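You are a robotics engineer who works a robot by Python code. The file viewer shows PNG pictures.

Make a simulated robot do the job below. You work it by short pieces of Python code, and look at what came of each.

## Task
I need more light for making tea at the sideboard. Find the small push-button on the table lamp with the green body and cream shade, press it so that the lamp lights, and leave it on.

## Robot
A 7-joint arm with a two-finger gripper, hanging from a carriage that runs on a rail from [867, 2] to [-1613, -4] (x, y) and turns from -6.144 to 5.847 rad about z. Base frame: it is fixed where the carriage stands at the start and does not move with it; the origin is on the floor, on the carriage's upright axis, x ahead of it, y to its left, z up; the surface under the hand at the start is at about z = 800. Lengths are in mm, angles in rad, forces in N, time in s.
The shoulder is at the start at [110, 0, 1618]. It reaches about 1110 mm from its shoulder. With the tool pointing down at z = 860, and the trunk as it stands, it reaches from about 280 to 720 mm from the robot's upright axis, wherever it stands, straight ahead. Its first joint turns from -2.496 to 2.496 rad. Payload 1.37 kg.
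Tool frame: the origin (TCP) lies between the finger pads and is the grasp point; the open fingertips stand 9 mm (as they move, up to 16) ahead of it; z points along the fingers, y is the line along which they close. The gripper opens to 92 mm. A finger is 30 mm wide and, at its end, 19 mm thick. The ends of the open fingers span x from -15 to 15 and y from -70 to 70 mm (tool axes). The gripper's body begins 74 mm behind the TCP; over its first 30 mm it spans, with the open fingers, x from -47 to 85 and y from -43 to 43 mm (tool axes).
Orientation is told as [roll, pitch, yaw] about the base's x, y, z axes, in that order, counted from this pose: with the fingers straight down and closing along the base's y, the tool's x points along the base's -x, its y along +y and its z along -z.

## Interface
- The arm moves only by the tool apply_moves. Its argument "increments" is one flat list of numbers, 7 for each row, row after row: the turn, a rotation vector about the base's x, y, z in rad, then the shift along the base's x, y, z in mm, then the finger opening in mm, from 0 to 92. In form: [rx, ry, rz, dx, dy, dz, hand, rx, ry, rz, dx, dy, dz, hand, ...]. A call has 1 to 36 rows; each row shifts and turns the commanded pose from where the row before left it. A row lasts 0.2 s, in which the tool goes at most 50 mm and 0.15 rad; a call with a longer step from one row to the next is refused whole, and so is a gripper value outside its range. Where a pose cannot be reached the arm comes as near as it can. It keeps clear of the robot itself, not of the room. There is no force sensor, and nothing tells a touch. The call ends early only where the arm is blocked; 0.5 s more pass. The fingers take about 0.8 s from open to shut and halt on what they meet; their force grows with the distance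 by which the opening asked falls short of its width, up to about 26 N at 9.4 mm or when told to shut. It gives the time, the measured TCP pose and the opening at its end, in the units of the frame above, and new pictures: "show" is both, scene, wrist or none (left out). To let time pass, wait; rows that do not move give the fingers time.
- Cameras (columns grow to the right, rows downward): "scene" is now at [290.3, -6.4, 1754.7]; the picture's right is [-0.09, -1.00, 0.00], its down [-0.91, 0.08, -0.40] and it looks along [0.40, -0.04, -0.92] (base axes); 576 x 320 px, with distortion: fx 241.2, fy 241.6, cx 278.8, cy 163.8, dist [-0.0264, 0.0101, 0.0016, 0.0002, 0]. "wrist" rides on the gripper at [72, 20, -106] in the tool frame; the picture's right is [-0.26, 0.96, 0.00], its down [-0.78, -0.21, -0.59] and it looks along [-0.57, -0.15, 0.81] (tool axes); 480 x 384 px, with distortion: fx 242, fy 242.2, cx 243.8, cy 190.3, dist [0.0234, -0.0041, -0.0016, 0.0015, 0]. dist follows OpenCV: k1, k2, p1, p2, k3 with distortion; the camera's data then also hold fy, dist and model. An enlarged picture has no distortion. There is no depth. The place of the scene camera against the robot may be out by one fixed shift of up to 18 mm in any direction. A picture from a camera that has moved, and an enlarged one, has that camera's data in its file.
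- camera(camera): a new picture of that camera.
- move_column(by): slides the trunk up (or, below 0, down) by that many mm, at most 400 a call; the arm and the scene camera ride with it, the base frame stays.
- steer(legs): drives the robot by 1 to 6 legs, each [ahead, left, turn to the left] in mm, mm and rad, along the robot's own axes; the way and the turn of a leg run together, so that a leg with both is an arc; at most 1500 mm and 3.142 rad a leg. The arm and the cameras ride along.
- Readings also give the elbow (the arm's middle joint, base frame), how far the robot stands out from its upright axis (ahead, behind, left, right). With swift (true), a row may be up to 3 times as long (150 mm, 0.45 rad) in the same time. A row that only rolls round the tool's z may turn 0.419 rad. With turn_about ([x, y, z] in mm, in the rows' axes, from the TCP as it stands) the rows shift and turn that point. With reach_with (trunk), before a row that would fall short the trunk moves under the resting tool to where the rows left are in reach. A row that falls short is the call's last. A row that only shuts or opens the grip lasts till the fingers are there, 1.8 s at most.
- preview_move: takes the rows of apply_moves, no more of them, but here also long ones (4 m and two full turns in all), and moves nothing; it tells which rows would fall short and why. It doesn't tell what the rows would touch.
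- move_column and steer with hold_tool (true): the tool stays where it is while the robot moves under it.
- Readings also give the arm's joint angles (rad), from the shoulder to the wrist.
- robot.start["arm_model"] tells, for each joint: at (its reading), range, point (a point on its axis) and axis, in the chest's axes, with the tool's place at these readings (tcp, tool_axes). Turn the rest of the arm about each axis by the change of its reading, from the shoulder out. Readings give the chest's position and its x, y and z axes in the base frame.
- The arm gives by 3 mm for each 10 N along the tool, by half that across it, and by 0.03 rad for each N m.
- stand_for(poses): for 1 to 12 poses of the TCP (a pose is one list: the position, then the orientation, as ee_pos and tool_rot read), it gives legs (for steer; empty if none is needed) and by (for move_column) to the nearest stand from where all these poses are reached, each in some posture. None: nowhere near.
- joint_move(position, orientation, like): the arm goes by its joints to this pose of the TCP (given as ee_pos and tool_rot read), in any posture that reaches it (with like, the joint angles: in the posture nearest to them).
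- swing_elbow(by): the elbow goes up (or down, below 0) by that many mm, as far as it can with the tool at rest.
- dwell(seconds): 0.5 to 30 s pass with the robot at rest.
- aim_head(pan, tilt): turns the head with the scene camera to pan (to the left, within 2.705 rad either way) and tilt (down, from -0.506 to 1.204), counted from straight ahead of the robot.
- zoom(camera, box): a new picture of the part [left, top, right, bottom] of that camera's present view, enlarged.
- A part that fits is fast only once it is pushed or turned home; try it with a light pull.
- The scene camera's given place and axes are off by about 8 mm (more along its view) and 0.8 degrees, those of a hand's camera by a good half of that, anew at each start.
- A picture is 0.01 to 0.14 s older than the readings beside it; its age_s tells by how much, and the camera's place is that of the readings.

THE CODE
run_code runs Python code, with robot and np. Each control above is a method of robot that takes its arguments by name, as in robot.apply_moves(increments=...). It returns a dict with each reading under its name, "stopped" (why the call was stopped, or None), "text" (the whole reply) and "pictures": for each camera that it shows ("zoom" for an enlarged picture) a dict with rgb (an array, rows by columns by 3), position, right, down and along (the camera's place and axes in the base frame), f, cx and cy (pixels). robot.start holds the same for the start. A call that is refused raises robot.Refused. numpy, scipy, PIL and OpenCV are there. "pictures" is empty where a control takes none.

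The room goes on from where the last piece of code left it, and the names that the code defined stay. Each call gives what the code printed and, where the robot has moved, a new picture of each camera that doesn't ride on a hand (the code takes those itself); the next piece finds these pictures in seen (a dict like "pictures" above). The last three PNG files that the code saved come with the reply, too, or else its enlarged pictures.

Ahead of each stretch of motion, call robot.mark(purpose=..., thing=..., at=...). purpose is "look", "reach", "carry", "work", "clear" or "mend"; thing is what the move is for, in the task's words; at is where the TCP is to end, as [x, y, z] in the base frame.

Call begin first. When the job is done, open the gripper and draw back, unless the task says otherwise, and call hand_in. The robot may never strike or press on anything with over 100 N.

Request:
begin()

```text
The code runs in /workdir/runs/start0.
clock: 0.0
ee_pos: [539.8, -388.8, 1050.0]
tool_rot: [0.001, 0.0, 0.002]
grip_width: 91.5
joint angles: [0.269, 0.218, 0.464, 0.33, 0.803, -0.686, -0.499]
elbow: [343.2, -281.9, 1269.1]
trunk travel left (down, up): [-450.0, 131.0]
robot x, y, heading: [-2.8, -1.0, -0.002]
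stands out: [607.0, 140.0, 100.0, 460.0]
chest position: [0.2, -0.2, 1532.8]
chest axes: [[1.0, 0.0, 0.0], [0.0, 1.0, 0.0], [0.0, 0.0, 1.0]]
head pan, tilt: [-0.091, 1.157]
at 0 s; pictures: scene
```

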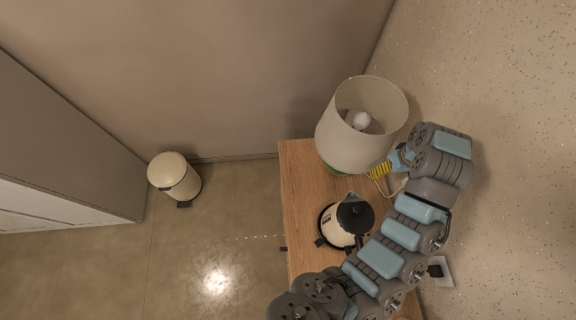

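```python
print(robot.start.keys())
print(robot.start['text'] if 'text' in robot.start else '')
print(robot.start['arm_model'])
from PIL import Image
def save(p,name,scale=1):
    im=Image.fromarray(p['rgb'])
    if scale!=1: im=im.resize((int(im.width*scale),int(im.height*scale)),Image.LANCZOS)
    im.save(name)
s=robot.camera(camera='scene'); S0=s['pictures']['scene']; save(S0,'s.png',2)
print({k:v for k,v in S0.items() if k!='rgb'})
w=robot.camera(camera='wrist'); W0=w['pictures']['wrist']; save(W0,'w.png',2)
print({k:v for k,v in W0.items() if k!='rgb'})
z=robot.zoom(camera='scene',box=[290,110,450,230]); Z0=z['pictures']['zoom']; save(Z0,'z.png')
print({k:v for k,v in Z0.items() if k!='rgb'},Z0['rgb'].shape)
```

```text
dict_keys(['stopped', 'text', 'clock', 'ee_pos', 'tool_rot', 'grip_width', 'joint angles', 'elbow', 'trunk travel left (down, up)', 'robot x, y, heading', 'stands out', 'chest position', 'chest axes', 'head pan, tilt', 'pictures', 'arm_model'])
clock: 0.0
ee_pos: [539.8, -388.8, 1050.0]
tool_rot: [0.001, 0.0, 0.002]
grip_width: 91.5
joint angles: [0.269, 0.218, 0.464, 0.33, 0.803, -0.686, -0.499]
elbow: [343.2, -281.9, 1269.1]
trunk travel left (down, up): [-450.0, 131.0]
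robot x, y, heading: [-2.8, -1.0, -0.002]
stands out: [607.0, 140.0, 100.0, 460.0]
chest position: [0.2, -0.2, 1532.8]
chest axes: [[1.0, 0.0, 0.0], [0.0, 1.0, 0.0], [0.0, 0.0, 1.0]]
head pan, tilt: [-0.091, 1.157]
{'at': [0.26913, 0.21764, 0.46408, 0.32969, 0.80355, -0.68661, -0.49864], 'range': [[-2.46091, 2.46091], [-0.41888, 0.64577], [-0.62832, 0.62832], [-0.29671, 0.64577], [-2.86234, 2.86234], [-0.68068, 0.68068], [-3.00197, 3.00197]], 'point': [[110.0, 0.0, 85.0], [151.9, -11.6, -128.4], [219.4, -61.8, -231.0], [342.9, -281.9, -264.2], [395.8, -310.6, -232.2], [539.7, -388.8, -269.7], [539.7, -388.8, -329.7]], 'axis': [[0.0, 0.0, -1.0], [-0.7979, -2.892, 0.0], [-1.5315, 0.4226, -1.2148], [-2.5125, -1.7937, 2.5436], [0.776, -0.421, 0.4696], [-1.4314, -2.6365, 0.0019], [-0.0005, -0.0004, -1.0]], 'slides': [False, False, False, False, False, False, False], 'tcp': [539.6, -388.9, -482.7], 'tool_axes': [[-1.0, -0.0012, 0.0005], [-0.0012, 1.0, -0.0004], [-0.0005, -0.0004, -1.0]]}
{'position': array([ 290.3,   -6.4, 1754.7]), 'right': array([-0.0913, -0.9958,  0.    ]), 'down': array([-0.9116,  0.0836, -0.4025]), 'along': array([ 0.4008, -0.0367, -0.9154]), 'f': 241.2, 'cx': 278.8, 'cy': 163.8, 'fy': 241.6, 'dist': array([-0.0264,  0.0101,  0.0016,  0.0002,  0.    ]), 'model': 'radial', 'age_s': 0.03}
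{'position': array([ 466.6, -370.5, 1157. ]), 'right': array([ 0.2612,  0.9653, -0.0015]), 'down': array([ 0.7799, -0.2101,  0.5896]), 'along': array([ 0.5687, -0.1552, -0.8077]), 'f': 242.0, 'cx': 243.8, 'cy': 190.3, 'fy': 242.2, 'dist': array([ 0.0234, -0.0041, -0.0016,  0.0015,  0.    ]), 'model': 'radial', 'age_s': 0.036}
{'position': array([ 290.3,   -6.4, 1754.7]), 'right': array([-0.0913, -0.9958,  0.    ]), 'down': array([-0.9116,  0.0836, -0.4025]), 'along': array([ 0.4008, -0.0367, -0.9154]), 'f': 636.8, 'cx': 44.3, 'cy': 144.0, 'age_s': 0.03} (320, 576, 3)
at 0 s; pictures: s.png, w.png, z.png
```

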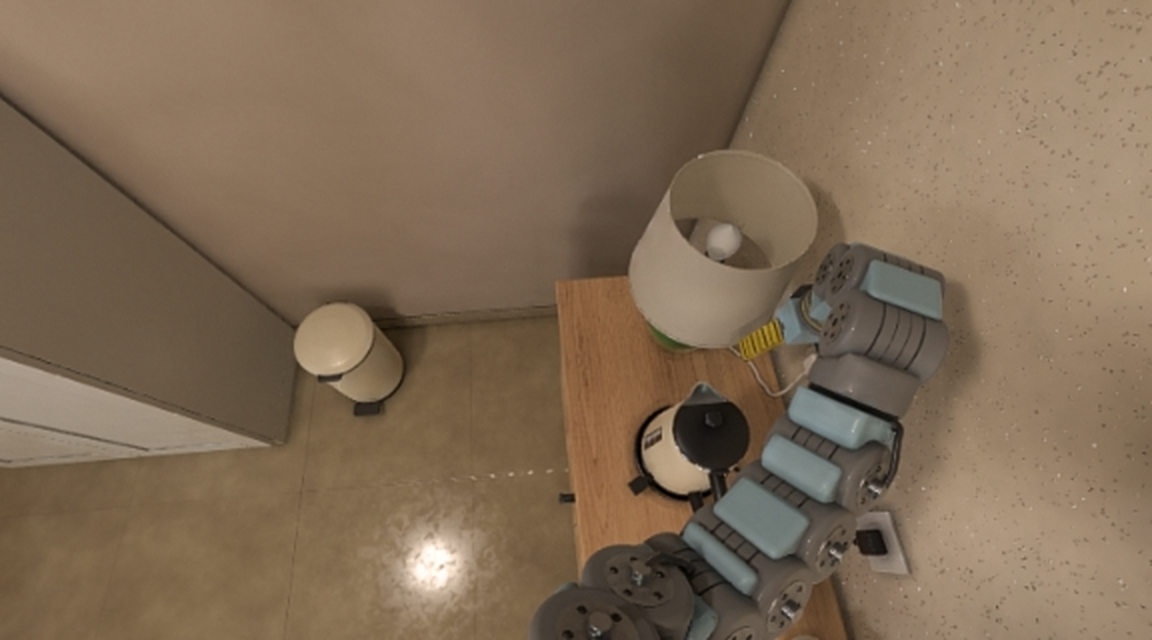

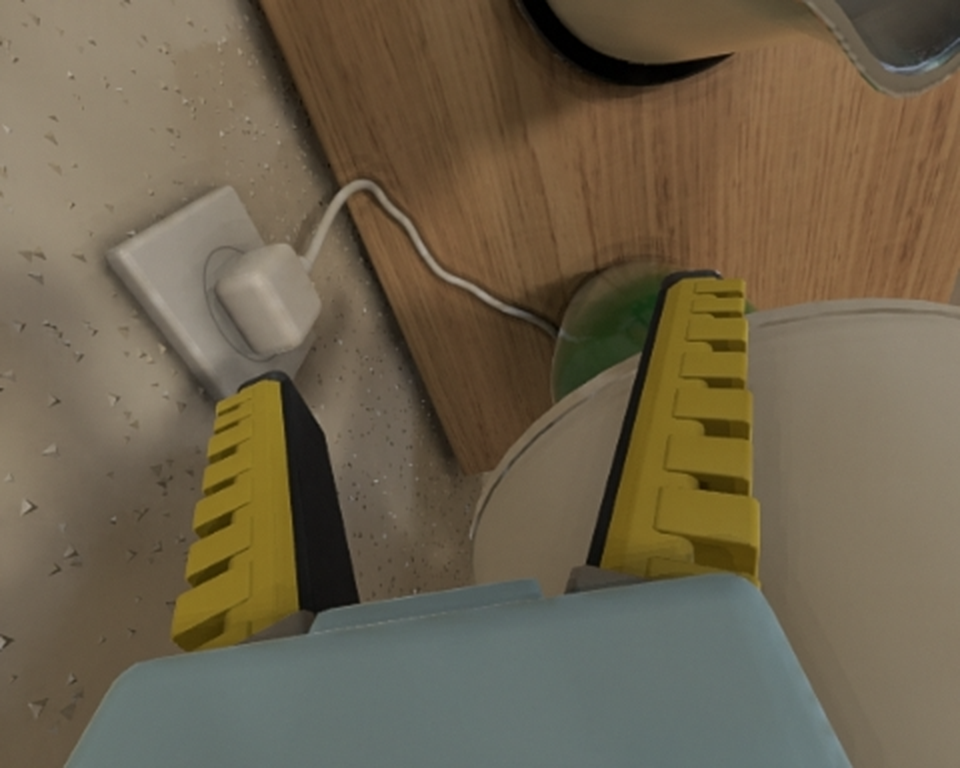

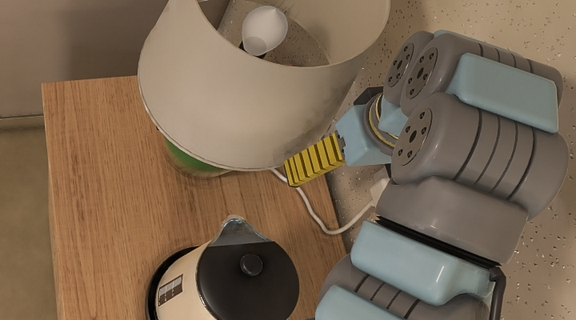

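```python
z=robot.zoom(camera='scene',box=[310,145,390,190]); Z1=z['pictures']['zoom']; save(Z1,'z1.png',2)
z=robot.zoom(camera='wrist',box=[260,110,400,220]); Z2=z['pictures']['zoom']; save(Z2,'z2.png',2)
z=robot.zoom(camera='scene',box=[295,65,425,185]); Z3=z['pictures']['zoom']; save(Z3,'z3.png',2)
def ray(p,u,v):
    import cv2
    if 'dist' in p:
        K=np.array([[p['f'],0,p['cx']],[0,p['fy'],p['cy']],[0,0,1]])
        x,y=cv2.undistortPoints(np.array([[[u,v]]],float),K,np.array(p['dist'])).ravel()
    else:
        x,y=(u-p['cx'])/p['f'],(v-p['cy'])/p['f']
    d=x*p['right']+y*p['down']+p['along']
    return np.array(p['position']),d/np.linalg.norm(d)
def atz(p,u,v,z):
    o,d=ray(p,u,v); return o+d*(z-o[2])/d[2]
def tri(*rs):
    A=np.zeros((3,3));b=np.zeros(3)
    for o,d in rs:
        M=np.eye(3)-np.outer(d,d);A+=M;b+=M@o
    x=np.linalg.solve(A,b)
    return x,[np.linalg.norm(np.cross(x-o,d)) for o,d in rs]
def proj(p,X):
    X=np.array(X,float)-p['position']
    x,y,zz=X@p['right'],X@p['down'],X@p['along']
    x/=zz;y/=zz
    if 'dist' in p:
        k1,k2,p1,p2,k3=p['dist'];r=x*x+y*y;q=1+k1*r+k2*r*r
        x,y=x*q+2*p1*x*y+p2*(r+2*x*x),y*q+p1*(r+2*y*y)+2*p2*x*y
    return np.array([p['cx']+p['f']*x,p['cy']+p.get('fy',p['f'])*y])
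for uv in [(278,141),(290,280),(338,175),(409,275)]: print(uv,atz(S0,*uv,800))
for uv in [(234,237),(130,0),(279,168),(320,128),(380,160)]: print(uv,atz(W0,*uv,800))
print(tri(ray(S0,351,191),ray(W0,453,47)))
```

```text
(278, 141) [820.41945278 -51.3265727  800.        ]
(290, 280) [253.00288452 -43.17298298 800.        ]
(338, 175) [ 633.86933062 -290.09588488  800.        ]
(409, 275) [ 228.24281376 -474.49636373  800.        ]
(234, 237) [ 831.09715216 -491.32384781  800.        ]
(130, 0) [ 423.10875403 -495.16238335  800.        ]
(279, 168) [ 688.12917724 -368.73049818  800.        ]
(320, 128) [ 634.56042861 -295.82864319  800.        ]
(380, 160) [ 716.92118237 -204.99913979  800.        ]
(array([ 508.50594838, -263.60591541,  998.15751304]), [np.float64(4.841821281337472), np.float64(4.841821281337529)])
at 0 s; pictures: z1.png, z2.png, z3.png
```

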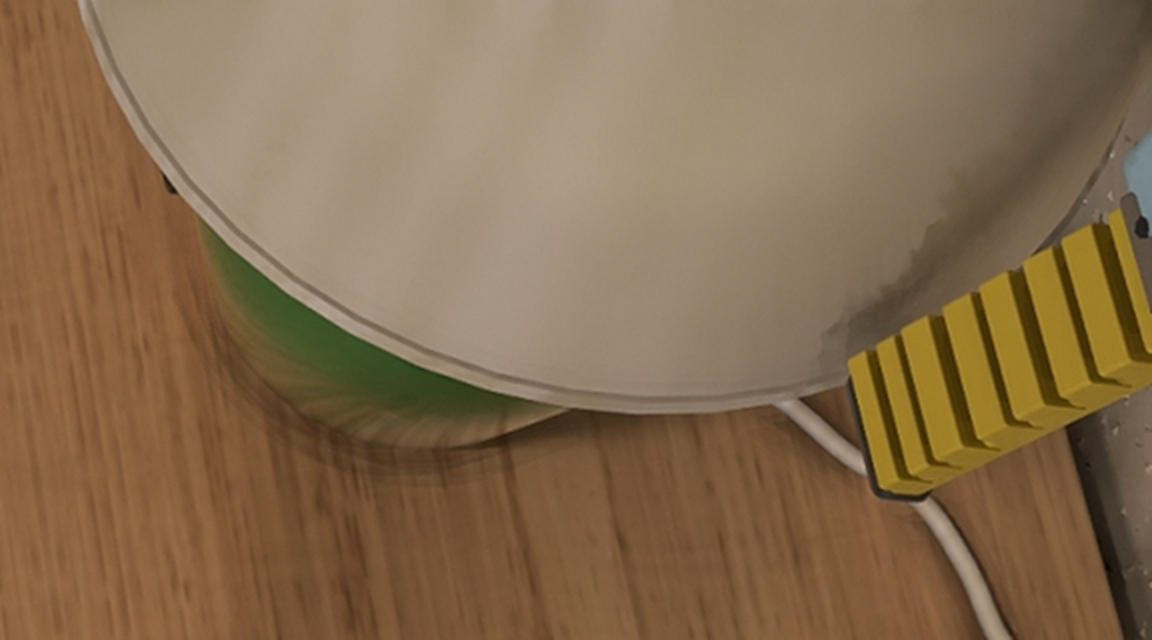

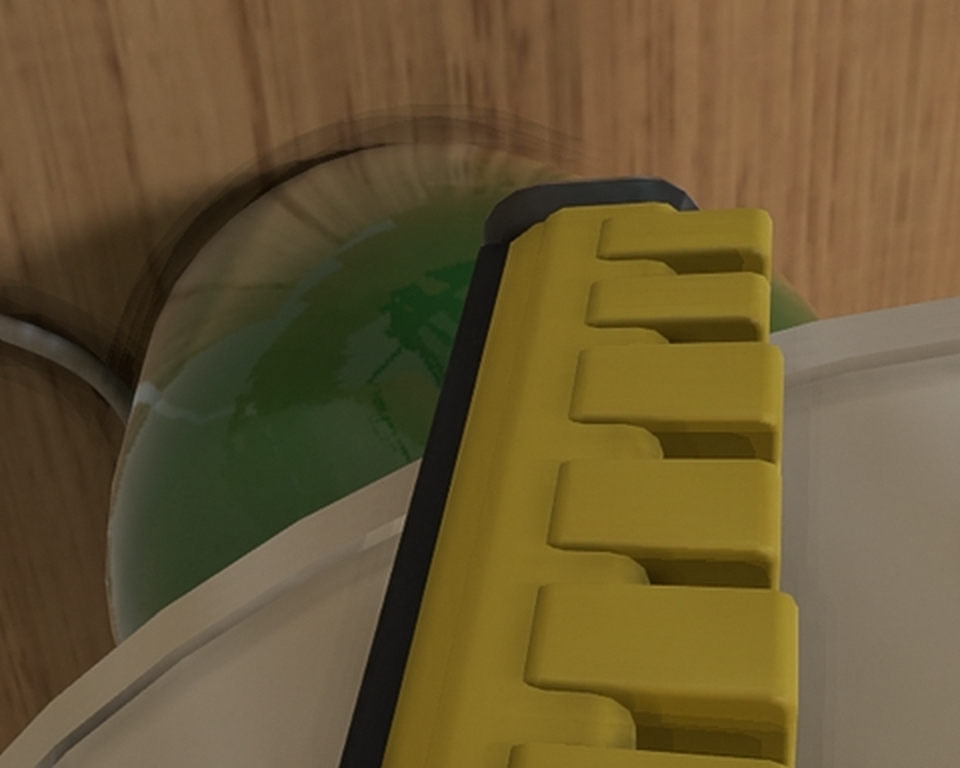

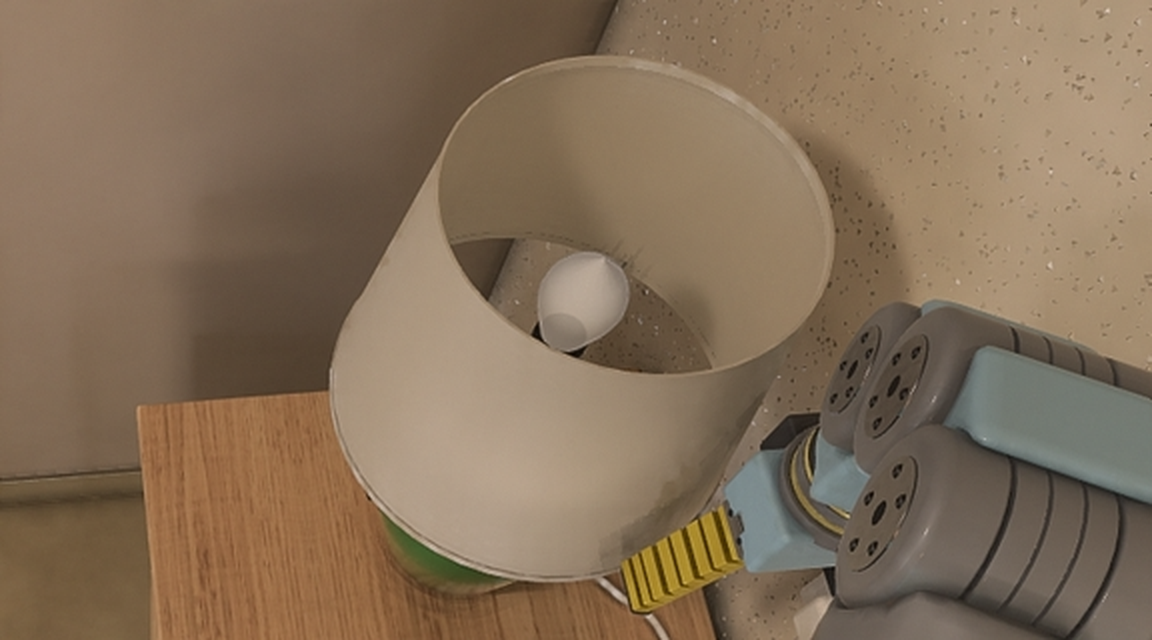

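```python
from scipy.optimize import least_squares
# bottom rim points
bs=[(Z3,(331,372)),(Z3,(338,435)),(Z3,(370,497)),(Z3,(440,556)),(Z3,(540,582)),(Z3,(600,577)),(Z3,(500,237)),(Z3,(590,250)),(Z3,(690,330))]
bw=[(W0,(472,540)),(W0,(490,480)),(W0,(540,420)),(W0,(620,362)),(W0,(760,311)),(W0,(860,299)),(W0,(950,305))]
ts=[(Z3,(440,190)),(Z3,(470,105)),(Z3,(600,56)),(Z3,(750,100)),(Z3,(835,240)),(Z3,(780,345)),(Z3,(660,376)),(Z3,(530,335)),(Z3,(460,265))]
def res(q):
    cx,cy,rb,zb,rt,zt=q;r=[]
    for p,uv in bs+bw:
        X=atz(p,uv[0]/2,uv[1]/2,zb);r.append(np.hypot(X[0]-cx,X[1]-cy)-rb)
    for p,uv in ts:
        X=atz(p,uv[0]/2,uv[1]/2,zt);r.append(np.hypot(X[0]-cx,X[1]-cy)-rt)
    return r
o=least_squares(res,[690,-295,125,1030,100,1230]);print(o.x,np.round(o.fun,1))
for uv in [(215,280),(290,400),(420,447),(560,412)]: print(atz(Z1,uv[0]/2,uv[1]/2,810))
for uv in [(108,580),(140,380),(250,205),(400,145),(570,175),(810,320)]: print(atz(Z2,uv[0]/2,uv[1]/2,810))
for z_ in [810,830,850,880,920,960]: print('knob',atz(Z1,85,92,z_))
for z_ in [1000,1020,1040]: print('kettle lid',atz(S0,356,210,z_))
print('kettle base',atz(S0,318,222,800),atz(S0,340,251,800),atz(S0,319,243,810))
print(robot.preview_move.__doc__)
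```

```text
[ 684.84758703 -298.81432097  129.38158448 1018.79996629  101.8378098
 1217.11381481] [ 1.3  1.8  3.5  5.1  3.7  3.3 -2.1  0.2 -2.8  4.3  2.3 -0.2 -1.4 -4.4
 -6.5 -8.1 -1.5  0.9 -0.7 -0.1  0.3  1.4  0.6 -0.4 -0.6]
[ 682.1591784  -239.88767542  810.        ]
[ 641.71472205 -255.53293503  810.        ]
[ 623.49601595 -291.09512092  810.        ]
[ 630.63557958 -334.53330268  810.        ]
[ 732.42308601 -384.15397824  810.        ]
[ 675.93877872 -365.74816238  810.        ]
[ 638.23375761 -334.3742886   810.        ]
[ 632.76694218 -301.06266193  810.        ]
[ 649.45311622 -265.72075441  810.        ]
[ 700.54633682 -213.17334464  810.        ]
knob [ 715.00542619 -231.57760575  810.        ]
knob [ 706.01409717 -226.81042874  830.        ]
knob [ 697.02276815 -222.04325174  850.        ]
knob [ 683.53577462 -214.89248624  880.        ]
knob [ 665.55311659 -205.35813223  920.        ]
knob [ 647.57045855 -195.82377822  960.        ]
kettle lid [ 440.02699673 -265.13807968 1000.        ]
kettle lid [ 436.05914204 -258.28136629 1020.        ]
kettle lid [ 432.09128735 -251.42465291 1040.        ]
kettle base [ 447.00080073 -174.79819312  800.        ] [ 333.18138418 -240.30679736  800.        ] [ 368.06406849 -164.72998557  810.        ]
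None
at 0 s; pictures: none, as the robot has not moved
```

```python
from scipy.spatial.transform import Rotation as Rot, Slerp
from scipy.interpolate import PchipInterpolator
R0=np.diag([-1.,1,-1])
def Rof(rpy): return Rot.from_euler('xyz',rpy).as_matrix()@R0
def rpyof(R): return Rot.from_matrix(R@R0.T).as_euler('xyz')
def Rpress(tilt,az=0):
    return Rot.from_euler('z',az).as_matrix()@Rot.from_euler('x',-(np.pi/2-tilt)).as_matrix()@Rot.from_euler('z',np.pi/2).as_matrix()@R0
def rows_for(wps,step=40,rstep=0.12,ease=True):
    P=np.array([w[0] for w in wps],float);Rs=[w[1] for w in wps];G=[w[2] for w in wps]
    c=[0]
    for i in range(1,len(wps)):
        a=Rot.from_matrix(Rs[i]@Rs[i-1].T).magnitude()
        c.append(c[-1]+max(np.linalg.norm(P[i]-P[i-1])/step,a/rstep,1e-3))
    n=int(np.ceil(c[-1]*(1.12 if ease else 1)))+(1 if ease else 0)
    w=np.ones(n)
    if ease and n>=4: w[0]=w[-1]=0.4; w[1]=w[-2]=0.8
    t=np.concatenate([[0],np.cumsum(w)])/w.sum()*c[-1]; t=np.clip(t,0,c[-1])
    pp=PchipInterpolator(c,P)(t);rr=Slerp(c,Rot.from_matrix(Rs))(t);gg=np.interp(t,c,G)
    rows=[]
    for i in range(1,n+1):
        rows.append(list((rr[i]*rr[i-1].inv()).as_rotvec())+list(pp[i]-pp[i-1])+[gg[i]])
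    return np.array(rows),pp,rr
print('wall ahead',atz(S0,240,160,0),atz(S0,200,163,0),'bin',atz(S0,185,190,0))
st=robot.start
p0=np.array(st['ee_pos']);Ra=Rof(st['tool_rot'])
Rf=Rpress(np.radians(20));print(Rf.round(2),rpyof(Rf))
print(robot.stand_for(poses=[[685,-215,860,*rpyof(Rf)],[685,-80,910,*rpyof(Rf)]])['text'])
Rm=Rot.from_euler('z',0.35).as_matrix()@R0
wps=[(p0,Ra,91),([480,-375,1115],Ra,70),([455,-230,1160],Rm,30),([500,-60,1200],Rpress(np.radians(65),-0.6),0),([660,-40,1240],Rf,0)]
rows,pp,rr=rows_for(wps);print(len(rows),np.linalg.norm(rows[:,3:6],axis=1).max(),np.linalg.norm(rows[:,:3],axis=1).max())
r=robot.preview_move(increments=rows.ravel().tolist());print(r)
z=robot.zoom(camera='scene',box=[305,180,395,260]); Z4=z['pictures']['zoom']; save(Z4,'z4.png',2)
```

```text
wall ahead [1120.09415201  229.67218191    0.        ] [1123.30698648  548.9841513     0.        ] bin [907.65811986 654.36720613   0.        ]
[[-0.   -1.    0.  ]
 [-0.34  0.   -0.94]
 [ 0.94 -0.   -0.34]] [-8.88178420e-16  1.22173048e+00  1.57079633e+00]
legs: []
by: -300.0
24 43.972054315278044 0.1099688192321153
{'stopped': None, 'text': 'would fall short: row 3, 4, 5, 6, 7, 8, 9, 10, 11, 12, 13, 14, 15, 16, 17, 18, 19, 20, 21, 22 (row 3: joint 3, 6 at its end (1 is at the shoulder); short by 30.0 mm and 0.0 rad; another posture of the arm reaches the last pose; with reach_with the robot looks for a place from which the rows are in reach)', 'would fall short': 'row 3, 4, 5, 6, 7, 8, 9, 10, 11, 12, 13, 14, 15, 16, 17, 18, 19, 20, 21, 22 (row 3: joint 3, 6 at its end (1 is at the shoulder); short by 30.0 mm and 0.0 rad; another posture of the arm reaches the last pose; with reach_with the robot looks for a place from which the rows are in reach)', 'pictures': {}}
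at 0 s; pictures: scene, z4.png
```

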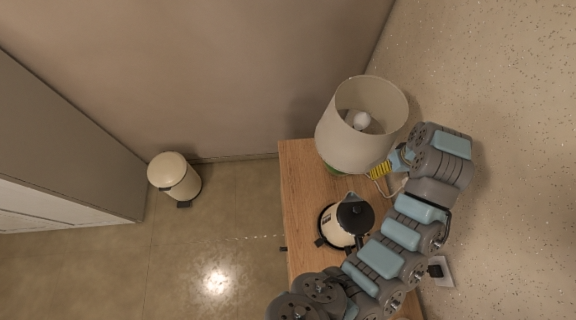

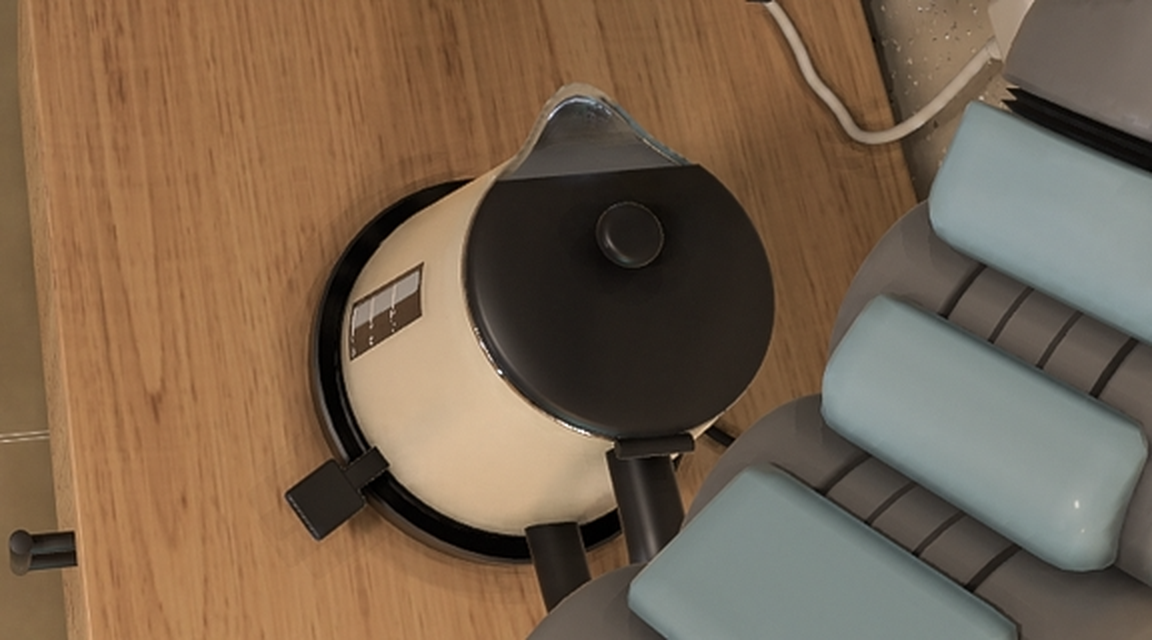

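```python
am=st['arm_model'];q0=np.array(am['at']);AX=np.array(am['axis']);PT=np.array(am['point']);RG=np.array(am['range'])
TA=np.array(am['tool_axes']).T
def fk(q,chest=np.array([0.2,-0.2,1532.8])):
    R=np.eye(3);t=np.zeros(3);pts=[]
    for i in range(7):
        pts.append(R@PT[i]+t+chest)
        Ri=Rot.from_rotvec(AX[i]*(q[i]-q0[i])).as_matrix()
        t=t+R@(PT[i]-Ri@PT[i]);R=R@Ri
    return R@np.array(am['tcp'])+t+chest,R@TA,np.array(pts)
print(fk(q0))
print(fk(np.zeros(7)))
def ik(p,R,qi,chest=np.array([0.2,-0.2,1532.8]),w=3):
    def f(q):
        a,b,_=fk(q,chest)
        return np.concatenate([a-p,300*Rot.from_matrix(b@R.T).as_rotvec(),w*(q-qi)*np.linalg.norm(AX,axis=1)])
    o=least_squares(f,np.clip(qi,RG[:,0]+1e-4,RG[:,1]-1e-4),bounds=(RG[:,0],RG[:,1]))
    return o.x,np.linalg.norm(o.fun[:6])
rng=np.random.default_rng(0)
for dz in [-200,-300,-400]:
  for dx in [0,200]:
    ch=np.array([dx,0,1532.8+dz])
    print('dz',dz,'dx',dx)
    for qi in [q0,np.array([-0.3,0.2,0,0.3,0,0.3,0]),np.array([-0.3,0.2,-0.3,0.3,1.5,-0.5,0])]:
        q,e=ik(np.array([685,-215,860]),Rf,qi,ch,w=1);print(q.round(2),round(e,1),fk(q,ch)[2][3].round())
```

```text
(array([ 539.8, -389.1, 1050.1]), array([[-1.0e+00, -1.2e-03, -5.0e-04],
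       [-1.2e-03,  1.0e+00, -4.0e-04],
       [ 5.0e-04, -4.0e-04, -1.0e+00]]), array([[ 1.1020e+02, -2.0000e-01,  1.6178e+03],
       [ 1.5210e+02, -1.1800e+01,  1.4044e+03],
       [ 2.1960e+02, -6.2000e+01,  1.3018e+03],
       [ 3.4310e+02, -2.8210e+02,  1.2686e+03],
       [ 3.9600e+02, -3.1080e+02,  1.3006e+03],
       [ 5.3990e+02, -3.8900e+02,  1.2631e+03],
       [ 5.3990e+02, -3.8900e+02,  1.2031e+03]]))
(array([164.51067118, -30.7006009 , 643.08556141]), array([[-1.00000084e+00,  1.12925730e-04,  4.10192005e-05],
       [ 1.12730045e-04,  1.00000079e+00,  1.04463129e-04],
       [-4.14874505e-05,  1.03867822e-04, -1.00000020e+00]]), array([[ 1.10200000e+02, -2.00000000e-01,  1.61780000e+03],
       [ 1.53676066e+02, -2.41519389e-01,  1.40440000e+03],
       [ 1.53632265e+02, -3.06810448e+01,  1.27526254e+03],
       [ 2.74517266e+02, -3.07024718e+01,  1.05124175e+03],
       [ 2.74516320e+02, -3.06925056e+01,  9.83079442e+02],
       [ 1.64510569e+02, -3.07194874e+01,  8.56085607e+02],
       [ 1.64527946e+02, -3.06778147e+01,  7.96085624e+02]]))
dz -200 dx 0
[-0.21  0.25  0.    0.14 -1.17 -0.55 -1.24] 8.4 [ 482.   48. 1031.]
[-0.21  0.25  0.23  0.03  2.08  0.35  2.1 ] 7.3 [ 484.  -56. 1043.]
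[-0.21  0.25  0.    0.14 -1.17 -0.55 -1.24] 8.4 [ 482.   48. 1031.]
dz -200 dx 200
[-1.91 -0.17  0.63 -0.13  0.94 -0.45 -1.65] 0.0 [521. 133. 972.]
[ 0.53 -0.04 -0.3   0.44  1.41  0.33  1.29] 0.0 [470.  19. 880.]
[ 0.28  0.34 -0.37 -0.26 -1.22 -0.53  0.01] 0.0 [ 688.   16. 1155.]
dz -300 dx 0
[-0.67  0.2   0.41  0.24 -0.6  -0.62 -1.63] 0.0 [467.  37. 938.]
[ 0.19  0.25 -0.02  0.16  1.86  0.46  1.68] 0.0 [473. -89. 931.]
[-0.7   0.21  0.42  0.22 -0.59 -0.6  -1.6 ] 0.0 [470.  46. 948.]
dz -300 dx 200
[-1.24  0.25  0.63 -0.16 -0.61 -0.27 -1.03] 0.0 [ 626.  174. 1039.]
[ 0.44  0.   -0.35  0.51  1.49  0.36  0.91] 0.0 [508.  30. 803.]
[ 0.48  0.43 -0.54 -0.27 -1.   -0.54 -0.15] 0.0 [ 655.   11. 1153.]
dz -400 dx 0
[-0.75  0.21  0.54  0.28 -0.47 -0.66 -1.83] 0.0 [470.  24. 885.]
[ 0.27  0.28 -0.1   0.21  1.81  0.5   1.39] 0.0 [485. -90. 866.]
[ 0.11  0.46 -0.22 -0.07 -1.18 -0.57 -1.02] 0.0 [ 507.   22. 1063.]
dz -400 dx 200
[-1.11  0.49  0.63 -0.3  -1.54 -0.37 -0.38] 1.1 [ 640.  120. 1106.]
[ 0.4   0.07 -0.39  0.55  1.46  0.38  0.57] 0.0 [565.  32. 750.]
[ 0.55  0.54 -0.63 -0.27 -0.77 -0.52 -0.43] 0.0 [ 605.   33. 1137.]
at 0 s; pictures: none, as the robot has not moved
```

```python
def sols(p,R,ch,n=40):
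    out=[]
    for k in range(n):
        qi=rng.uniform(RG[:,0],RG[:,1]);qi[0]=rng.uniform(-1.2,0.8)
        q,e=ik(np.array(p,float),R,qi,ch,w=0.3)
        if e<1 and q[5]<0 and abs(q[4])<1.6: out.append(q)
    return sorted(out,key=lambda q:q[0])
for dz in [-250,-330]:
  for p in [[685,-215,860],[685,-130,890]]:
    ch=np.array([0,0,1532.8+dz]);print(dz,p)
    for q in sols(p,Rf,ch)[::2]: print('  ',q.round(2),fk(q,ch)[2][3].round())
```

```text
-250 [685, -215, 860]
   [-0.52  0.23  0.25  0.2  -0.83 -0.58 -1.48] [476.  52. 978.]
   [-0.25  0.32  0.03  0.04 -1.14 -0.53 -1.09] [ 511.   57. 1055.]
   [-0.1   0.33 -0.07  0.03 -1.23 -0.54 -1.05] [ 511.   42. 1061.]
   [ 0.09  0.31 -0.21  0.06 -1.38 -0.58 -1.11] [ 496.   24. 1047.]
-250 [685, -130, 890]
   [-0.76  0.25  0.32  0.16 -0.75 -0.6  -1.42] [ 472.  119. 1014.]
   [-0.74  0.23  0.32  0.21 -0.73 -0.64 -1.51] [465. 103. 989.]
   [-0.62  0.32  0.2   0.06 -0.94 -0.55 -1.21] [ 494.  131. 1063.]
   [-0.42  0.35  0.05  0.02 -1.07 -0.56 -1.05] [ 506.  118. 1089.]
   [-0.38  0.23  0.02  0.26 -1.22 -0.65 -1.61] [463.  98. 963.]
   [-0.25  0.36 -0.07  0.01 -1.14 -0.58 -0.99] [ 508.  101. 1097.]
   [-0.21  0.25 -0.12  0.23 -1.41 -0.65 -1.55] [463.  99. 979.]
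   [-0.14  0.36 -0.14  0.01 -1.2  -0.6  -0.99] [ 505.   88. 1095.]
-330 [685, -215, 860]
   [-0.76  0.26  0.44  0.15 -0.64 -0.55 -1.57] [482.  74. 966.]
   [-0.54  0.37  0.24  0.01 -1.01 -0.49 -1.22] [ 514.   86. 1037.]
   [-0.12  0.41 -0.06 -0.06 -1.19 -0.53 -0.96] [ 523.   46. 1075.]
   [-0.04  0.41 -0.11 -0.06 -1.2  -0.54 -0.96] [ 520.   37. 1075.]
   [ 0.04  0.41 -0.17 -0.05 -1.23 -0.56 -0.96] [ 516.   28. 1073.]
-330 [685, -130, 890]
   [-0.92  0.27  0.46  0.16 -0.65 -0.61 -1.59] [469. 127. 979.]
   [-0.89  0.22  0.48  0.24 -0.56 -0.67 -1.68] [463.  95. 945.]
   [-0.88  0.21  0.48  0.25 -0.56 -0.68 -1.7 ] [463.  91. 940.]
   [-0.48  0.43  0.1  -0.04 -1.08 -0.55 -1.05] [ 510.  126. 1091.]
   [-0.4   0.25  0.03  0.31 -1.32 -0.68 -1.88] [472. 103. 901.]
   [-0.3   0.26 -0.06  0.3  -1.44 -0.67 -1.86] [471. 107. 908.]
   [-0.19  0.44 -0.11 -0.06 -1.12 -0.59 -0.97] [ 510.   96. 1101.]
at 0 s; pictures: none, as the robot has not moved
```

```python
def Rdir(d,yaw):
    d=np.array(d,float);d/=np.linalg.norm(d)
    ax=np.cross([0,0,-1],d);s=np.linalg.norm(ax)
    Rt=Rot.from_rotvec(ax/s*np.arctan2(s,-d[2])).as_matrix() if s>1e-9 else np.eye(3)
    return Rt@Rot.from_euler('z',yaw).as_matrix()@R0
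def d_cyl(X,c,r,z0,z1):
    rr_=r(np.clip(X[2],z0,z1)) if callable(r) else r
    a=np.hypot(X[0]-c[0],X[1]-c[1])-rr_;b=max(z0-X[2],X[2]-z1)
    return np.hypot(max(a,0),max(b,0))+min(max(a,b),0)
OBS={'shade':lambda X:d_cyl(X,(685,-299),lambda z:132-(z-1019)*28/198,1015,1220),
     'kettle':lambda X:min(d_cyl(X,(425,-250),90,800,1040),d_cyl(X,(320,-255),50,800,1030)),
     'wall':lambda X:X[1]+495,
     'board':lambda X:np.linalg.norm([max(X[0]-825,0),max(X[1]+42,0),max(X[2]-800,0)])}
def body(p,R,g,pts=None):
    S=[]
    for s_ in(-1,1):
        for z_ in(0,-30,-60): S.append((p+R@[0,s_*(g/2+11),z_],17))
    for x_ in(-10,45): S.append((p+R@[x_,0,-110],52))
    S.append((p+R@[80,20,-112],35))
    S.append((p+R@[0,0,-165],60));S.append((p+R@[0,0,-213],75))
    if pts is not None:
        for a,b in[(1,2),(2,3),(3,5)]:
            for t in np.linspace(0,1,4): S.append((pts[a]*(1-t)+pts[b]*t,85))
    return S
def check(pp,rr,gg,qi,ch,verbose=True):
    q=qi.copy()
    for i in range(len(pp)):
        R=rr[i].as_matrix();q,e=ik(pp[i],R,q,ch,w=3);pts=fk(q,ch)[2]
        S=body(pp[i],R,gg[i],pts)
        if verbose: print(i,pp[i].round(),q.round(2),round(e,1),pts[3].round(),{k:int(min(f(X)-r for X,r in S)) for k,f in OBS.items()})
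    return q
ch0=np.array([0.2,-0.2,1532.8])
Rs1=Rpress(np.radians(25),0.3)
wps=[(p0,Ra,91),([500,-372,1090],Rdir([0.22,-0.25,-1],0.1),55),([475,-250,1120],Rdir([0.5,-0.45,-1],0.55),0),([530,-120,1150],Rdir([0.65,-0.85,-1],1.15),0),([645,-75,1200],Rs1,0)]
rows,pp,rr=rows_for(wps);print(len(rows),np.linalg.norm(rows[:,3:6],axis=1).max(),np.linalg.norm(rows[:,:3],axis=1).max())
qe=check(pp,rr,np.r_[91,rows[:,6]],q0,ch0)
r=robot.preview_move(increments=rows.ravel().tolist());print(r['text'])
```

```text
25 31.430805070914435 0.10725161425720875
0 [ 540. -389. 1050.] [ 0.25  0.22  0.48  0.32  0.82 -0.68 -0.51] 0.0 [ 344. -280. 1273.] {'shade': -5, 'kettle': 35, 'wall': 21, 'board': 232}
1 [ 534. -388. 1056.] [ 0.26  0.2   0.51  0.35  0.92 -0.68 -0.45] 0.0 [ 325. -288. 1270.] {'shade': 3, 'kettle': 32, 'wall': 28, 'board': 237}
2 [ 522. -386. 1068.] [ 0.31  0.18  0.56  0.41  1.06 -0.68 -0.33] 0.0 [ 291. -301. 1269.] {'shade': 17, 'kettle': 27, 'wall': 42, 'board': 245}
3 [ 509. -380. 1080.] [ 0.37  0.16  0.59  0.47  1.17 -0.66 -0.2 ] 0.0 [ 257. -313. 1273.] {'shade': 32, 'kettle': 26, 'wall': 55, 'board': 255}
4 [ 500. -371. 1091.] [ 0.43  0.16  0.62  0.52  1.23 -0.65 -0.09] 0.0 [ 231. -321. 1277.] {'shade': 45, 'kettle': 28, 'wall': 69, 'board': 263}
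5 [ 492. -356. 1098.] [ 0.46  0.15  0.63  0.56  1.27 -0.64 -0.05] 0.0 [ 217. -325. 1281.] {'shade': 54, 'kettle': 31, 'wall': 84, 'board': 270}
6 [ 485. -330. 1105.] [ 0.49  0.16  0.63  0.61  1.32 -0.65  0.02] 0.0 [ 209. -329. 1284.] {'shade': 65, 'kettle': 37, 'wall': 81, 'board': 277}
7 [ 479. -299. 1111.] [ 0.48  0.17  0.63  0.65  1.36 -0.66  0.07] 8.5 [ 213. -330. 1288.] {'shade': 65, 'kettle': 44, 'wall': 80, 'board': 284}
8 [ 476. -269. 1116.] [ 0.44  0.17  0.63  0.65  1.38 -0.66  0.03] 35.7 [ 230. -325. 1292.] {'shade': 70, 'kettle': 51, 'wall': 84, 'board': 291}
9 [ 475. -245. 1121.] [ 0.38  0.18  0.63  0.65  1.38 -0.68 -0.01] 56.5 [ 250. -319. 1295.] {'shade': 76, 'kettle': 58, 'wall': 91, 'board': 298}
10 [ 478. -221. 1126.] [ 0.32  0.17  0.63  0.65  1.36 -0.68 -0.07] 70.2 [ 267. -310. 1293.] {'shade': 80, 'kettle': 62, 'wall': 100, 'board': 302}
11 [ 485. -196. 1131.] [ 0.26  0.17  0.63  0.65  1.31 -0.68 -0.13] 83.8 [ 284. -298. 1288.] {'shade': 84, 'kettle': 67, 'wall': 111, 'board': 307}
12 [ 495. -173. 1135.] [ 0.19  0.15  0.63  0.65  1.24 -0.68 -0.19] 95.8 [ 301. -284. 1281.] {'shade': 88, 'kettle': 72, 'wall': 126, 'board': 311}
13 [ 505. -152. 1140.] [ 0.11  0.14  0.63  0.65  1.14 -0.68 -0.26] 105.6 [ 317. -267. 1271.] {'shade': 91, 'kettle': 82, 'wall': 142, 'board': 315}
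14 [ 517. -134. 1144.] [ 0.03  0.12  0.63  0.65  1.02 -0.68 -0.33] 112.8 [ 329. -250. 1261.] {'shade': 97, 'kettle': 95, 'wall': 160, 'board': 320}
15 [ 528. -122. 1149.] [-0.04  0.1   0.63  0.65  0.89 -0.68 -0.42] 117.5 [ 337. -234. 1249.] {'shade': 100, 'kettle': 107, 'wall': 176, 'board': 324}
16 [ 538. -113. 1154.] [-0.08  0.08  0.63  0.65  0.8  -0.68 -0.51] 122.9 [ 340. -225. 1243.] {'shade': 101, 'kettle': 117, 'wall': 184, 'board': 330}
17 [ 549. -106. 1159.] [-0.12  0.07  0.63  0.65  0.73 -0.68 -0.6 ] 130.4 [ 342. -218. 1237.] {'shade': 102, 'kettle': 112, 'wall': 191, 'board': 336}
18 [ 561.  -99. 1165.] [-0.15  0.06  0.63  0.64  0.65 -0.68 -0.71] 138.7 [ 344. -211. 1232.] {'shade': 103, 'kettle': 107, 'wall': 198, 'board': 342}
19 [ 573.  -92. 1170.] [-0.33  0.05  0.63  0.59  0.48 -0.68 -0.85] 145.2 [ 370. -168. 1225.] {'shade': 104, 'kettle': 100, 'wall': 241, 'board': 339}
20 [ 586.  -87. 1176.] [-1.33  0.4   0.63 -0.16 -0.88 -0.25 -0.72] 0.5 [ 411.  208. 1442.] {'shade': 105, 'kettle': 168, 'wall': 390, 'board': 354}
21 [ 599.  -82. 1181.] [-1.29  0.4   0.59 -0.15 -0.91 -0.28 -0.78] 0.0 [ 417.  211. 1440.] {'shade': 105, 'kettle': 181, 'wall': 394, 'board': 361}
22 [ 613.  -78. 1187.] [-1.24  0.41  0.55 -0.14 -0.95 -0.31 -0.85] 0.0 [ 425.  213. 1438.] {'shade': 106, 'kettle': 195, 'wall': 397, 'board': 367}
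23 [ 627.  -76. 1193.] [-1.19  0.41  0.5  -0.13 -0.98 -0.34 -0.93] 0.0 [ 433.  213. 1433.] {'shade': 105, 'kettle': 208, 'wall': 399, 'board': 374}
24 [ 639.  -75. 1198.] [-1.14  0.41  0.47 -0.12 -1.   -0.36 -1.  ] 0.0 [ 440.  213. 1429.] {'shade': 104, 'kettle': 219, 'wall': 399, 'board': 380}
25 [ 645.  -75. 1200.] [-1.12  0.41  0.45 -0.11 -1.01 -0.37 -1.03] 0.0 [ 443.  212. 1427.] {'shade': 103, 'kettle': 224, 'wall': 399, 'board': 383}
would fall short: row 7, 8, 9, 10, 11, 12, 13, 14, 15, 18, 19, 20, 21, 22, 23, 24, 25 (row 7: joint 3, 4 at its end (1 is at the shoulder); short by 6.0 mm and 0.017 rad; another posture of the arm reaches the last pose; with reach_with the robot looks for a place from which the rows are in reach)
at 0 s; pictures: scene
```

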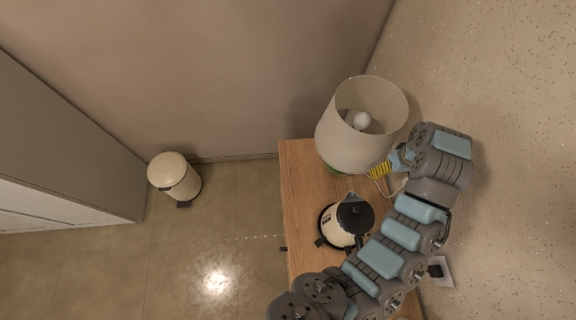

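```python
import time
NA=np.linalg.norm(AX,axis=1);UA=AX/NA[:,None]
def fkb(Q,ch):
    n=len(Q);R=np.tile(np.eye(3),(n,1,1));t=np.zeros((n,3));pts=[]
    for i in range(7):
        pts.append(R@PT[i]+t+ch)
        Ri=Rot.from_rotvec(np.outer(Q[:,i]-q0[i],AX[i])).as_matrix()
        t=t+np.einsum('nij,nj->ni',R,PT[i]-Ri@PT[i]);R=R@Ri
    return R@np.array(am['tcp'])+t+ch,R@TA,np.stack(pts,1)
def dcyl(X,c,r0,r1,z0,z1):
    r=r0+(np.clip(X[...,2],z0,z1)-z0)/(z1-z0)*(r1-r0)
    a=np.hypot(X[...,0]-c[0],X[...,1]-c[1])-r;b=np.maximum(z0-X[...,2],X[...,2]-z1)
    return np.hypot(np.maximum(a,0),np.maximum(b,0))+np.minimum(np.maximum(a,b),0)
def clear(p,R,pts,g):
    L=[];rad=[]
    for s_ in(-1,1):
        for z_ in(0,-45): L.append(p+R[:,:,1]*(s_*(g/2+11))[:,None]+R[:,:,2]*z_);rad.append(17)
    for v,r in[([-10,0,-110],52),([45,0,-110],52),([80,20,-112],35),([0,0,-165],60),([0,0,-213],75)]: L.append(p+R@np.array(v,float));rad.append(r)
    for a,b in[(2,3),(3,5)]:
        for t in (0,.33,.66): L.append(pts[:,a]*(1-t)+pts[:,b]*t);rad.append(85)
    X=np.stack(L,1);rad=np.array(rad)
    return np.stack([(dcyl(X,(685,-299),132,104,1015,1220)-rad).min(1),(np.minimum(dcyl(X,(425,-250),90,75,800,1040),dcyl(X,(320,-255),50,50,800,1030))-rad).min(1),(X[...,1]+495-rad).min(1)],1)
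def plan(h,pg,Rg,qg,N=14):
    ch=ch0+[0,0,h];g=np.clip(91-np.arange(N+1)*30,0,91.)
    qg,e=ik(np.array(pg,float),Rg,qg,ch,w=0.5);print('goal',qg.round(2),e)
    Q=np.linspace(q0,qg,N+1)[1:]
    marg=np.clip(np.arange(N+1)*18-5,-5,45)[:,None]
    def f(x):
        Q=np.vstack([q0,x.reshape(N,7)]);p,R,pts=fkb(Q,ch)
        c=clear(p,R,pts,g);dq=np.diff(Q,axis=0)*NA
        return np.concatenate([np.maximum(marg-c,0).ravel()*2,60*dq.ravel(),80*np.diff(dq,axis=0).ravel(),0.25*np.diff(p,axis=0).ravel(),0.5*np.diff(p,2,axis=0).ravel(),p[-1]-pg,300*Rot.from_matrix(R[-1]@Rg.T).as_rotvec()])
    lo=np.tile(RG[:,0]+0.07/NA,N);hi=np.tile(RG[:,1]-0.07/NA,N)
    o=least_squares(f,np.clip(Q.ravel(),lo+1e-4,hi-1e-4),bounds=(lo,hi),max_nfev=60)
    Q=np.vstack([q0,o.x.reshape(N,7)]);p,R,pts=fkb(Q,ch);c=clear(p,R,pts,g)
    print('cost',o.cost)
    for i in range(N+1): print(p[i].round(),R[i][:,2].round(2),Q[i].round(2),pts[i,3].round(),c[i].round())
    return Q,p,R
t=time.time()
A=plan(0,[650,-80,1130],Rpress(np.radians(25),0.2),np.array([-0.7,0.25,0.4,0.2,-0.6,-0.6,-1.5]));print(time.time()-t)
B=plan(100,[650,-80,1230],Rpress(np.radians(25),0.2),np.array([-0.7,0.25,0.4,0.2,-0.6,-0.6,-1.5]));print(time.time()-t)
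```

```text
goal [-1.23  0.23  0.55  0.04 -0.39 -0.46 -1.4 ] 0.0029779247678909894
cost 3962.2631291725465
[ 540. -389. 1050.] [-0. -0. -1.] [ 0.27  0.22  0.46  0.33  0.8  -0.69 -0.5 ] [ 343. -282. 1269.] [-2. 50. 31.]
[ 481. -402. 1029.] [-0.22  0.02 -0.97] [ 0.09  0.23  0.53  0.21  0.61 -0.66 -0.56] [ 379. -251. 1299.] [13. 36. 14.]
[ 418. -400. 1024.] [-0.39 -0.03 -0.92] [-0.06  0.25  0.57  0.12  0.4  -0.61 -0.61] [ 406. -218. 1320.] [28. 31. 26.]
[ 364. -391. 1034.] [-0.53 -0.07 -0.85] [-0.13  0.26  0.58  0.05  0.2  -0.56 -0.67] [ 424. -196. 1337.] [43. 47. 44.]
[ 325. -378. 1052.] [-0.65 -0.14 -0.75] [-0.21  0.28  0.57  0.    0.   -0.52 -0.73] [ 441. -170. 1346.] [45. 45. 73.]
[ 302. -360. 1072.] [-0.74 -0.23 -0.63] [-0.3   0.29  0.57 -0.04 -0.16 -0.49 -0.79] [ 457. -138. 1350.] [ 45.  44. 107.]
[ 296. -337. 1088.] [-0.78 -0.34 -0.52] [-0.41  0.28  0.56 -0.08 -0.28 -0.47 -0.84] [ 472.  -96. 1346.] [ 43.  45. 131.]
[ 311. -310. 1099.] [-0.78 -0.47 -0.42] [-0.54  0.28  0.54 -0.1  -0.36 -0.46 -0.9 ] [ 484.  -43. 1338.] [ 43.  45. 159.]
[ 346. -283. 1106.] [-0.72 -0.58 -0.37] [-0.66  0.28  0.52 -0.11 -0.42 -0.46 -0.95] [ 488.    9. 1333.] [ 49.  45. 187.]
[ 390. -254. 1109.] [-0.63 -0.7  -0.34] [-0.77  0.28  0.5  -0.1  -0.46 -0.47 -1.  ] [ 486.   58. 1330.] [ 67.  45. 217.]
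[ 440. -224. 1110.] [-0.5  -0.79 -0.34] [-0.87  0.28  0.49 -0.09 -0.49 -0.47 -1.05] [ 478.  100. 1329.] [ 83.  52. 248.]
[ 491. -192. 1113.] [-0.35 -0.86 -0.36] [-0.96  0.29  0.49 -0.07 -0.52 -0.47 -1.1 ] [ 468.  136. 1331.] [ 75.  57. 282.]
[ 543. -157. 1117.] [-0.18 -0.9  -0.39] [-1.03  0.29  0.48 -0.05 -0.56 -0.46 -1.15] [ 458.  164. 1333.] [ 56.  86. 319.]
[ 595. -121. 1122.] [-0.   -0.91 -0.41] [-1.09  0.3   0.47 -0.03 -0.6  -0.44 -1.19] [ 448.  185. 1335.] [ 61. 137. 357.]
[ 646.  -82. 1129.] [ 0.18 -0.89 -0.42] [-1.12  0.3   0.46 -0.01 -0.64 -0.42 -1.23] [ 440.  201. 1334.] [ 87. 195. 393.]
3.5433037281036377
goal [-1.23  0.23  0.55  0.04 -0.39 -0.46 -1.4 ] 0.0029779247678909894
cost 2342.2548550622537
[ 540. -389. 1150.] [-0. -0. -1.] [ 0.27  0.22  0.46  0.33  0.8  -0.69 -0.5 ] [ 343. -282. 1369.] [ 19. 112.  31.]
[ 518. -397. 1132.] [-0.11 -0.01 -0.99] [ 0.13  0.22  0.51  0.25  0.7  -0.66 -0.56] [ 370. -259. 1387.] [22. 97. 25.]
[ 492. -398. 1122.] [-0.2  -0.04 -0.98] [ 0.01  0.23  0.55  0.18  0.58 -0.62 -0.61] [ 393. -233. 1404.] [32. 86. 31.]
[ 465. -391. 1118.] [-0.28 -0.07 -0.96] [-0.09  0.25  0.57  0.12  0.48 -0.58 -0.67] [ 413. -208. 1421.] [44. 81. 44.]
[ 445. -377. 1120.] [-0.33 -0.12 -0.94] [-0.18  0.26  0.58  0.07  0.37 -0.54 -0.73] [ 431. -182. 1437.] [45. 72. 67.]
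[ 431. -357. 1124.] [-0.38 -0.16 -0.91] [-0.26  0.28  0.59  0.02  0.25 -0.5  -0.79] [ 447. -155. 1453.] [45. 68. 98.]
[ 424. -333. 1131.] [-0.42 -0.23 -0.88] [-0.36  0.3   0.59 -0.01  0.14 -0.46 -0.85] [ 461. -124. 1465.] [ 44.  72. 134.]
[ 427. -305. 1139.] [-0.45 -0.31 -0.84] [-0.47  0.31  0.59 -0.04  0.04 -0.44 -0.91] [ 474.  -83. 1471.] [ 43.  80. 162.]
[ 444. -276. 1146.] [-0.45 -0.43 -0.78] [-0.59  0.31  0.58 -0.05 -0.06 -0.42 -0.97] [ 483.  -32. 1467.] [ 43.  87. 192.]
[ 470. -248. 1153.] [-0.4  -0.56 -0.73] [-0.72  0.3   0.56 -0.05 -0.14 -0.42 -1.03] [ 486.   20. 1459.] [ 46.  94. 223.]
[ 503. -218. 1163.] [-0.32 -0.67 -0.67] [-0.84  0.29  0.55 -0.05 -0.22 -0.42 -1.09] [ 481.   69. 1451.] [ 59. 105. 255.]
[ 538. -186. 1176.] [-0.22 -0.76 -0.61] [-0.95  0.29  0.54 -0.04 -0.29 -0.42 -1.14] [ 471.  111. 1444.] [ 48. 126. 288.]
[ 574. -153. 1191.] [-0.09 -0.83 -0.55] [-1.04  0.28  0.53 -0.02 -0.37 -0.43 -1.2 ] [ 458.  147. 1437.] [ 50. 161. 323.]
[ 611. -119. 1209.] [ 0.04 -0.87 -0.49] [-1.11  0.28  0.52 -0.01 -0.45 -0.43 -1.25] [ 445.  176. 1431.] [ 69. 204. 359.]
[ 646.  -83. 1228.] [ 0.18 -0.89 -0.42] [-1.18  0.27  0.5   0.01 -0.53 -0.43 -1.3 ] [ 432.  199. 1423.] [ 99. 252. 393.]
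7.219212055206299
at 0 s; pictures: none, as the robot has not moved
```

```python
def plan2(h,pg,Rg,qg,N=14,m=62):
    ch=ch0+[0,0,h];g=np.clip(91-np.arange(N+1)*30,0,91.)
    qg,e=ik(np.array(pg,float),Rg,qg,ch,w=0.5);print('goal',qg.round(2),e)
    Q=B[0][1:]
    k=np.arange(N+1)[:,None]
    marg=np.minimum(np.array([20,70,25])+k*np.array([12,0,4]),np.array([m,75,50]))
    def f(x):
        Q=np.vstack([q0,x.reshape(N,7)]);p,R,pts=fkb(Q,ch)
        c=clear(p,R,pts,g);dq=np.diff(Q,axis=0)*NA
        return np.concatenate([np.maximum(marg-c,0).ravel()*2,60*dq.ravel(),120*np.diff(dq,axis=0).ravel(),0.25*np.diff(p,axis=0).ravel(),0.6*np.diff(p,2,axis=0).ravel(),3*(p[-1]-pg),900*Rot.from_matrix(R[-1]@Rg.T).as_rotvec()])
    lo=np.tile(RG[:,0]+0.09/NA,N);hi=np.tile(RG[:,1]-0.09/NA,N)
    o=least_squares(f,np.clip(Q.ravel(),lo+1e-4,hi-1e-4),bounds=(lo,hi),max_nfev=80)
    Q=np.vstack([q0,o.x.reshape(N,7)]);p,R,pts=fkb(Q,ch);c=clear(p,R,pts,g)
    print('cost',o.cost)
    for i in range(N+1): print(p[i].round(),R[i][:,2].round(2),Q[i].round(2),pts[i,3].round(),c[i].round())
    return Q,p,R
H=120
C=plan2(H,[680,-85,1310],Rpress(np.radians(22),0.0),np.array([-0.7,0.25,0.4,0.2,-0.6,-0.6,-1.5]))
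Q,p,R=C
wps=[(p0+[0,0,H],Ra,91)]+[(p[i],R[i],max(0,91-30*i)) for i in range(1,len(p))]
rows1,pp,rr=rows_for(wps,step=46,rstep=0.135);print(len(rows1),np.linalg.norm(rows1[:,3:6],axis=1).max(),np.linalg.norm(rows1[:,:3],axis=1).max())
print(robot.preview_move(increments=rows1.ravel().tolist())['text'])
```

```text
goal [-0.96  0.25  0.44  0.18 -0.61 -0.64 -1.54] 0.0009686296525725399
cost 1623.8968559002958
[ 540. -389. 1170.] [-0. -0. -1.] [ 0.27  0.22  0.46  0.33  0.8  -0.69 -0.5 ] [ 343. -282. 1389.] [ 21. 129.  31.]
[ 546. -410. 1175.] [ 0.  -0.1 -1. ] [ 0.17  0.22  0.51  0.3   0.75 -0.65 -0.62] [ 358. -268. 1404.] [ 30. 143.  27.]
[ 548. -420. 1191.] [-0.04 -0.18 -0.98] [ 0.08  0.23  0.54  0.28  0.66 -0.64 -0.72] [ 376. -251. 1421.] [ 43. 168.  32.]
[ 549. -427. 1212.] [-0.09 -0.26 -0.96] [-0.    0.24  0.56  0.26  0.54 -0.64 -0.81] [ 394. -232. 1435.] [ 56. 197.  38.]
[ 550. -427. 1236.] [-0.15 -0.34 -0.93] [-0.09  0.25  0.58  0.24  0.41 -0.64 -0.89] [ 412. -210. 1447.] [ 62. 216.  41.]
[ 553. -419. 1258.] [-0.21 -0.41 -0.89] [-0.17  0.26  0.58  0.23  0.27 -0.65 -0.97] [ 429. -185. 1457.] [ 62. 233.  49.]
[ 561. -404. 1279.] [-0.25 -0.48 -0.84] [-0.26  0.27  0.58  0.22  0.14 -0.65 -1.04] [ 445. -157. 1463.] [ 62. 247.  65.]
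[ 572. -381. 1294.] [-0.29 -0.54 -0.79] [-0.35  0.28  0.58  0.21  0.02 -0.65 -1.11] [ 460. -124. 1466.] [ 61. 257.  89.]
[ 588. -350. 1302.] [-0.3  -0.6  -0.74] [-0.44  0.28  0.57  0.21 -0.08 -0.65 -1.18] [ 472.  -88. 1463.] [ 62. 262. 120.]
[ 605. -313. 1306.] [-0.3  -0.67 -0.68] [-0.54  0.27  0.56  0.2  -0.18 -0.65 -1.24] [ 480.  -49. 1458.] [ 66. 267. 158.]
[ 622. -273. 1308.] [-0.28 -0.73 -0.62] [-0.63  0.27  0.54  0.19 -0.27 -0.65 -1.3 ] [ 485.   -9. 1450.] [ 69. 272. 199.]
[ 638. -229. 1309.] [-0.24 -0.79 -0.56] [-0.72  0.27  0.52  0.19 -0.35 -0.65 -1.36] [ 484.   31. 1441.] [ 70. 280. 245.]
[ 653. -183. 1310.] [-0.18 -0.85 -0.5 ] [-0.8   0.26  0.5   0.18 -0.43 -0.65 -1.42] [ 480.   70. 1430.] [ 74. 292. 292.]
[ 667. -135. 1310.] [-0.1  -0.89 -0.44] [-0.89  0.25  0.47  0.18 -0.51 -0.65 -1.48] [ 471.  107. 1419.] [ 91. 309. 342.]
[ 680.  -85. 1310.] [ 0.   -0.93 -0.38] [-0.96  0.25  0.45  0.18 -0.59 -0.64 -1.54] [ 458.  142. 1408.] [125. 331. 393.]
18 36.04368994828376 0.11899441732017386
would fall short: row 6, 7, 8, 10, 12, 14, 16, 17 (row 6: joint 3, 6 at its end (1 is at the shoulder); short by 8.0 mm and 0.035 rad; another posture of the arm reaches the last pose; with reach_with the robot looks for a place from which the rows are in reach)
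at 0 s; pictures: scene
```

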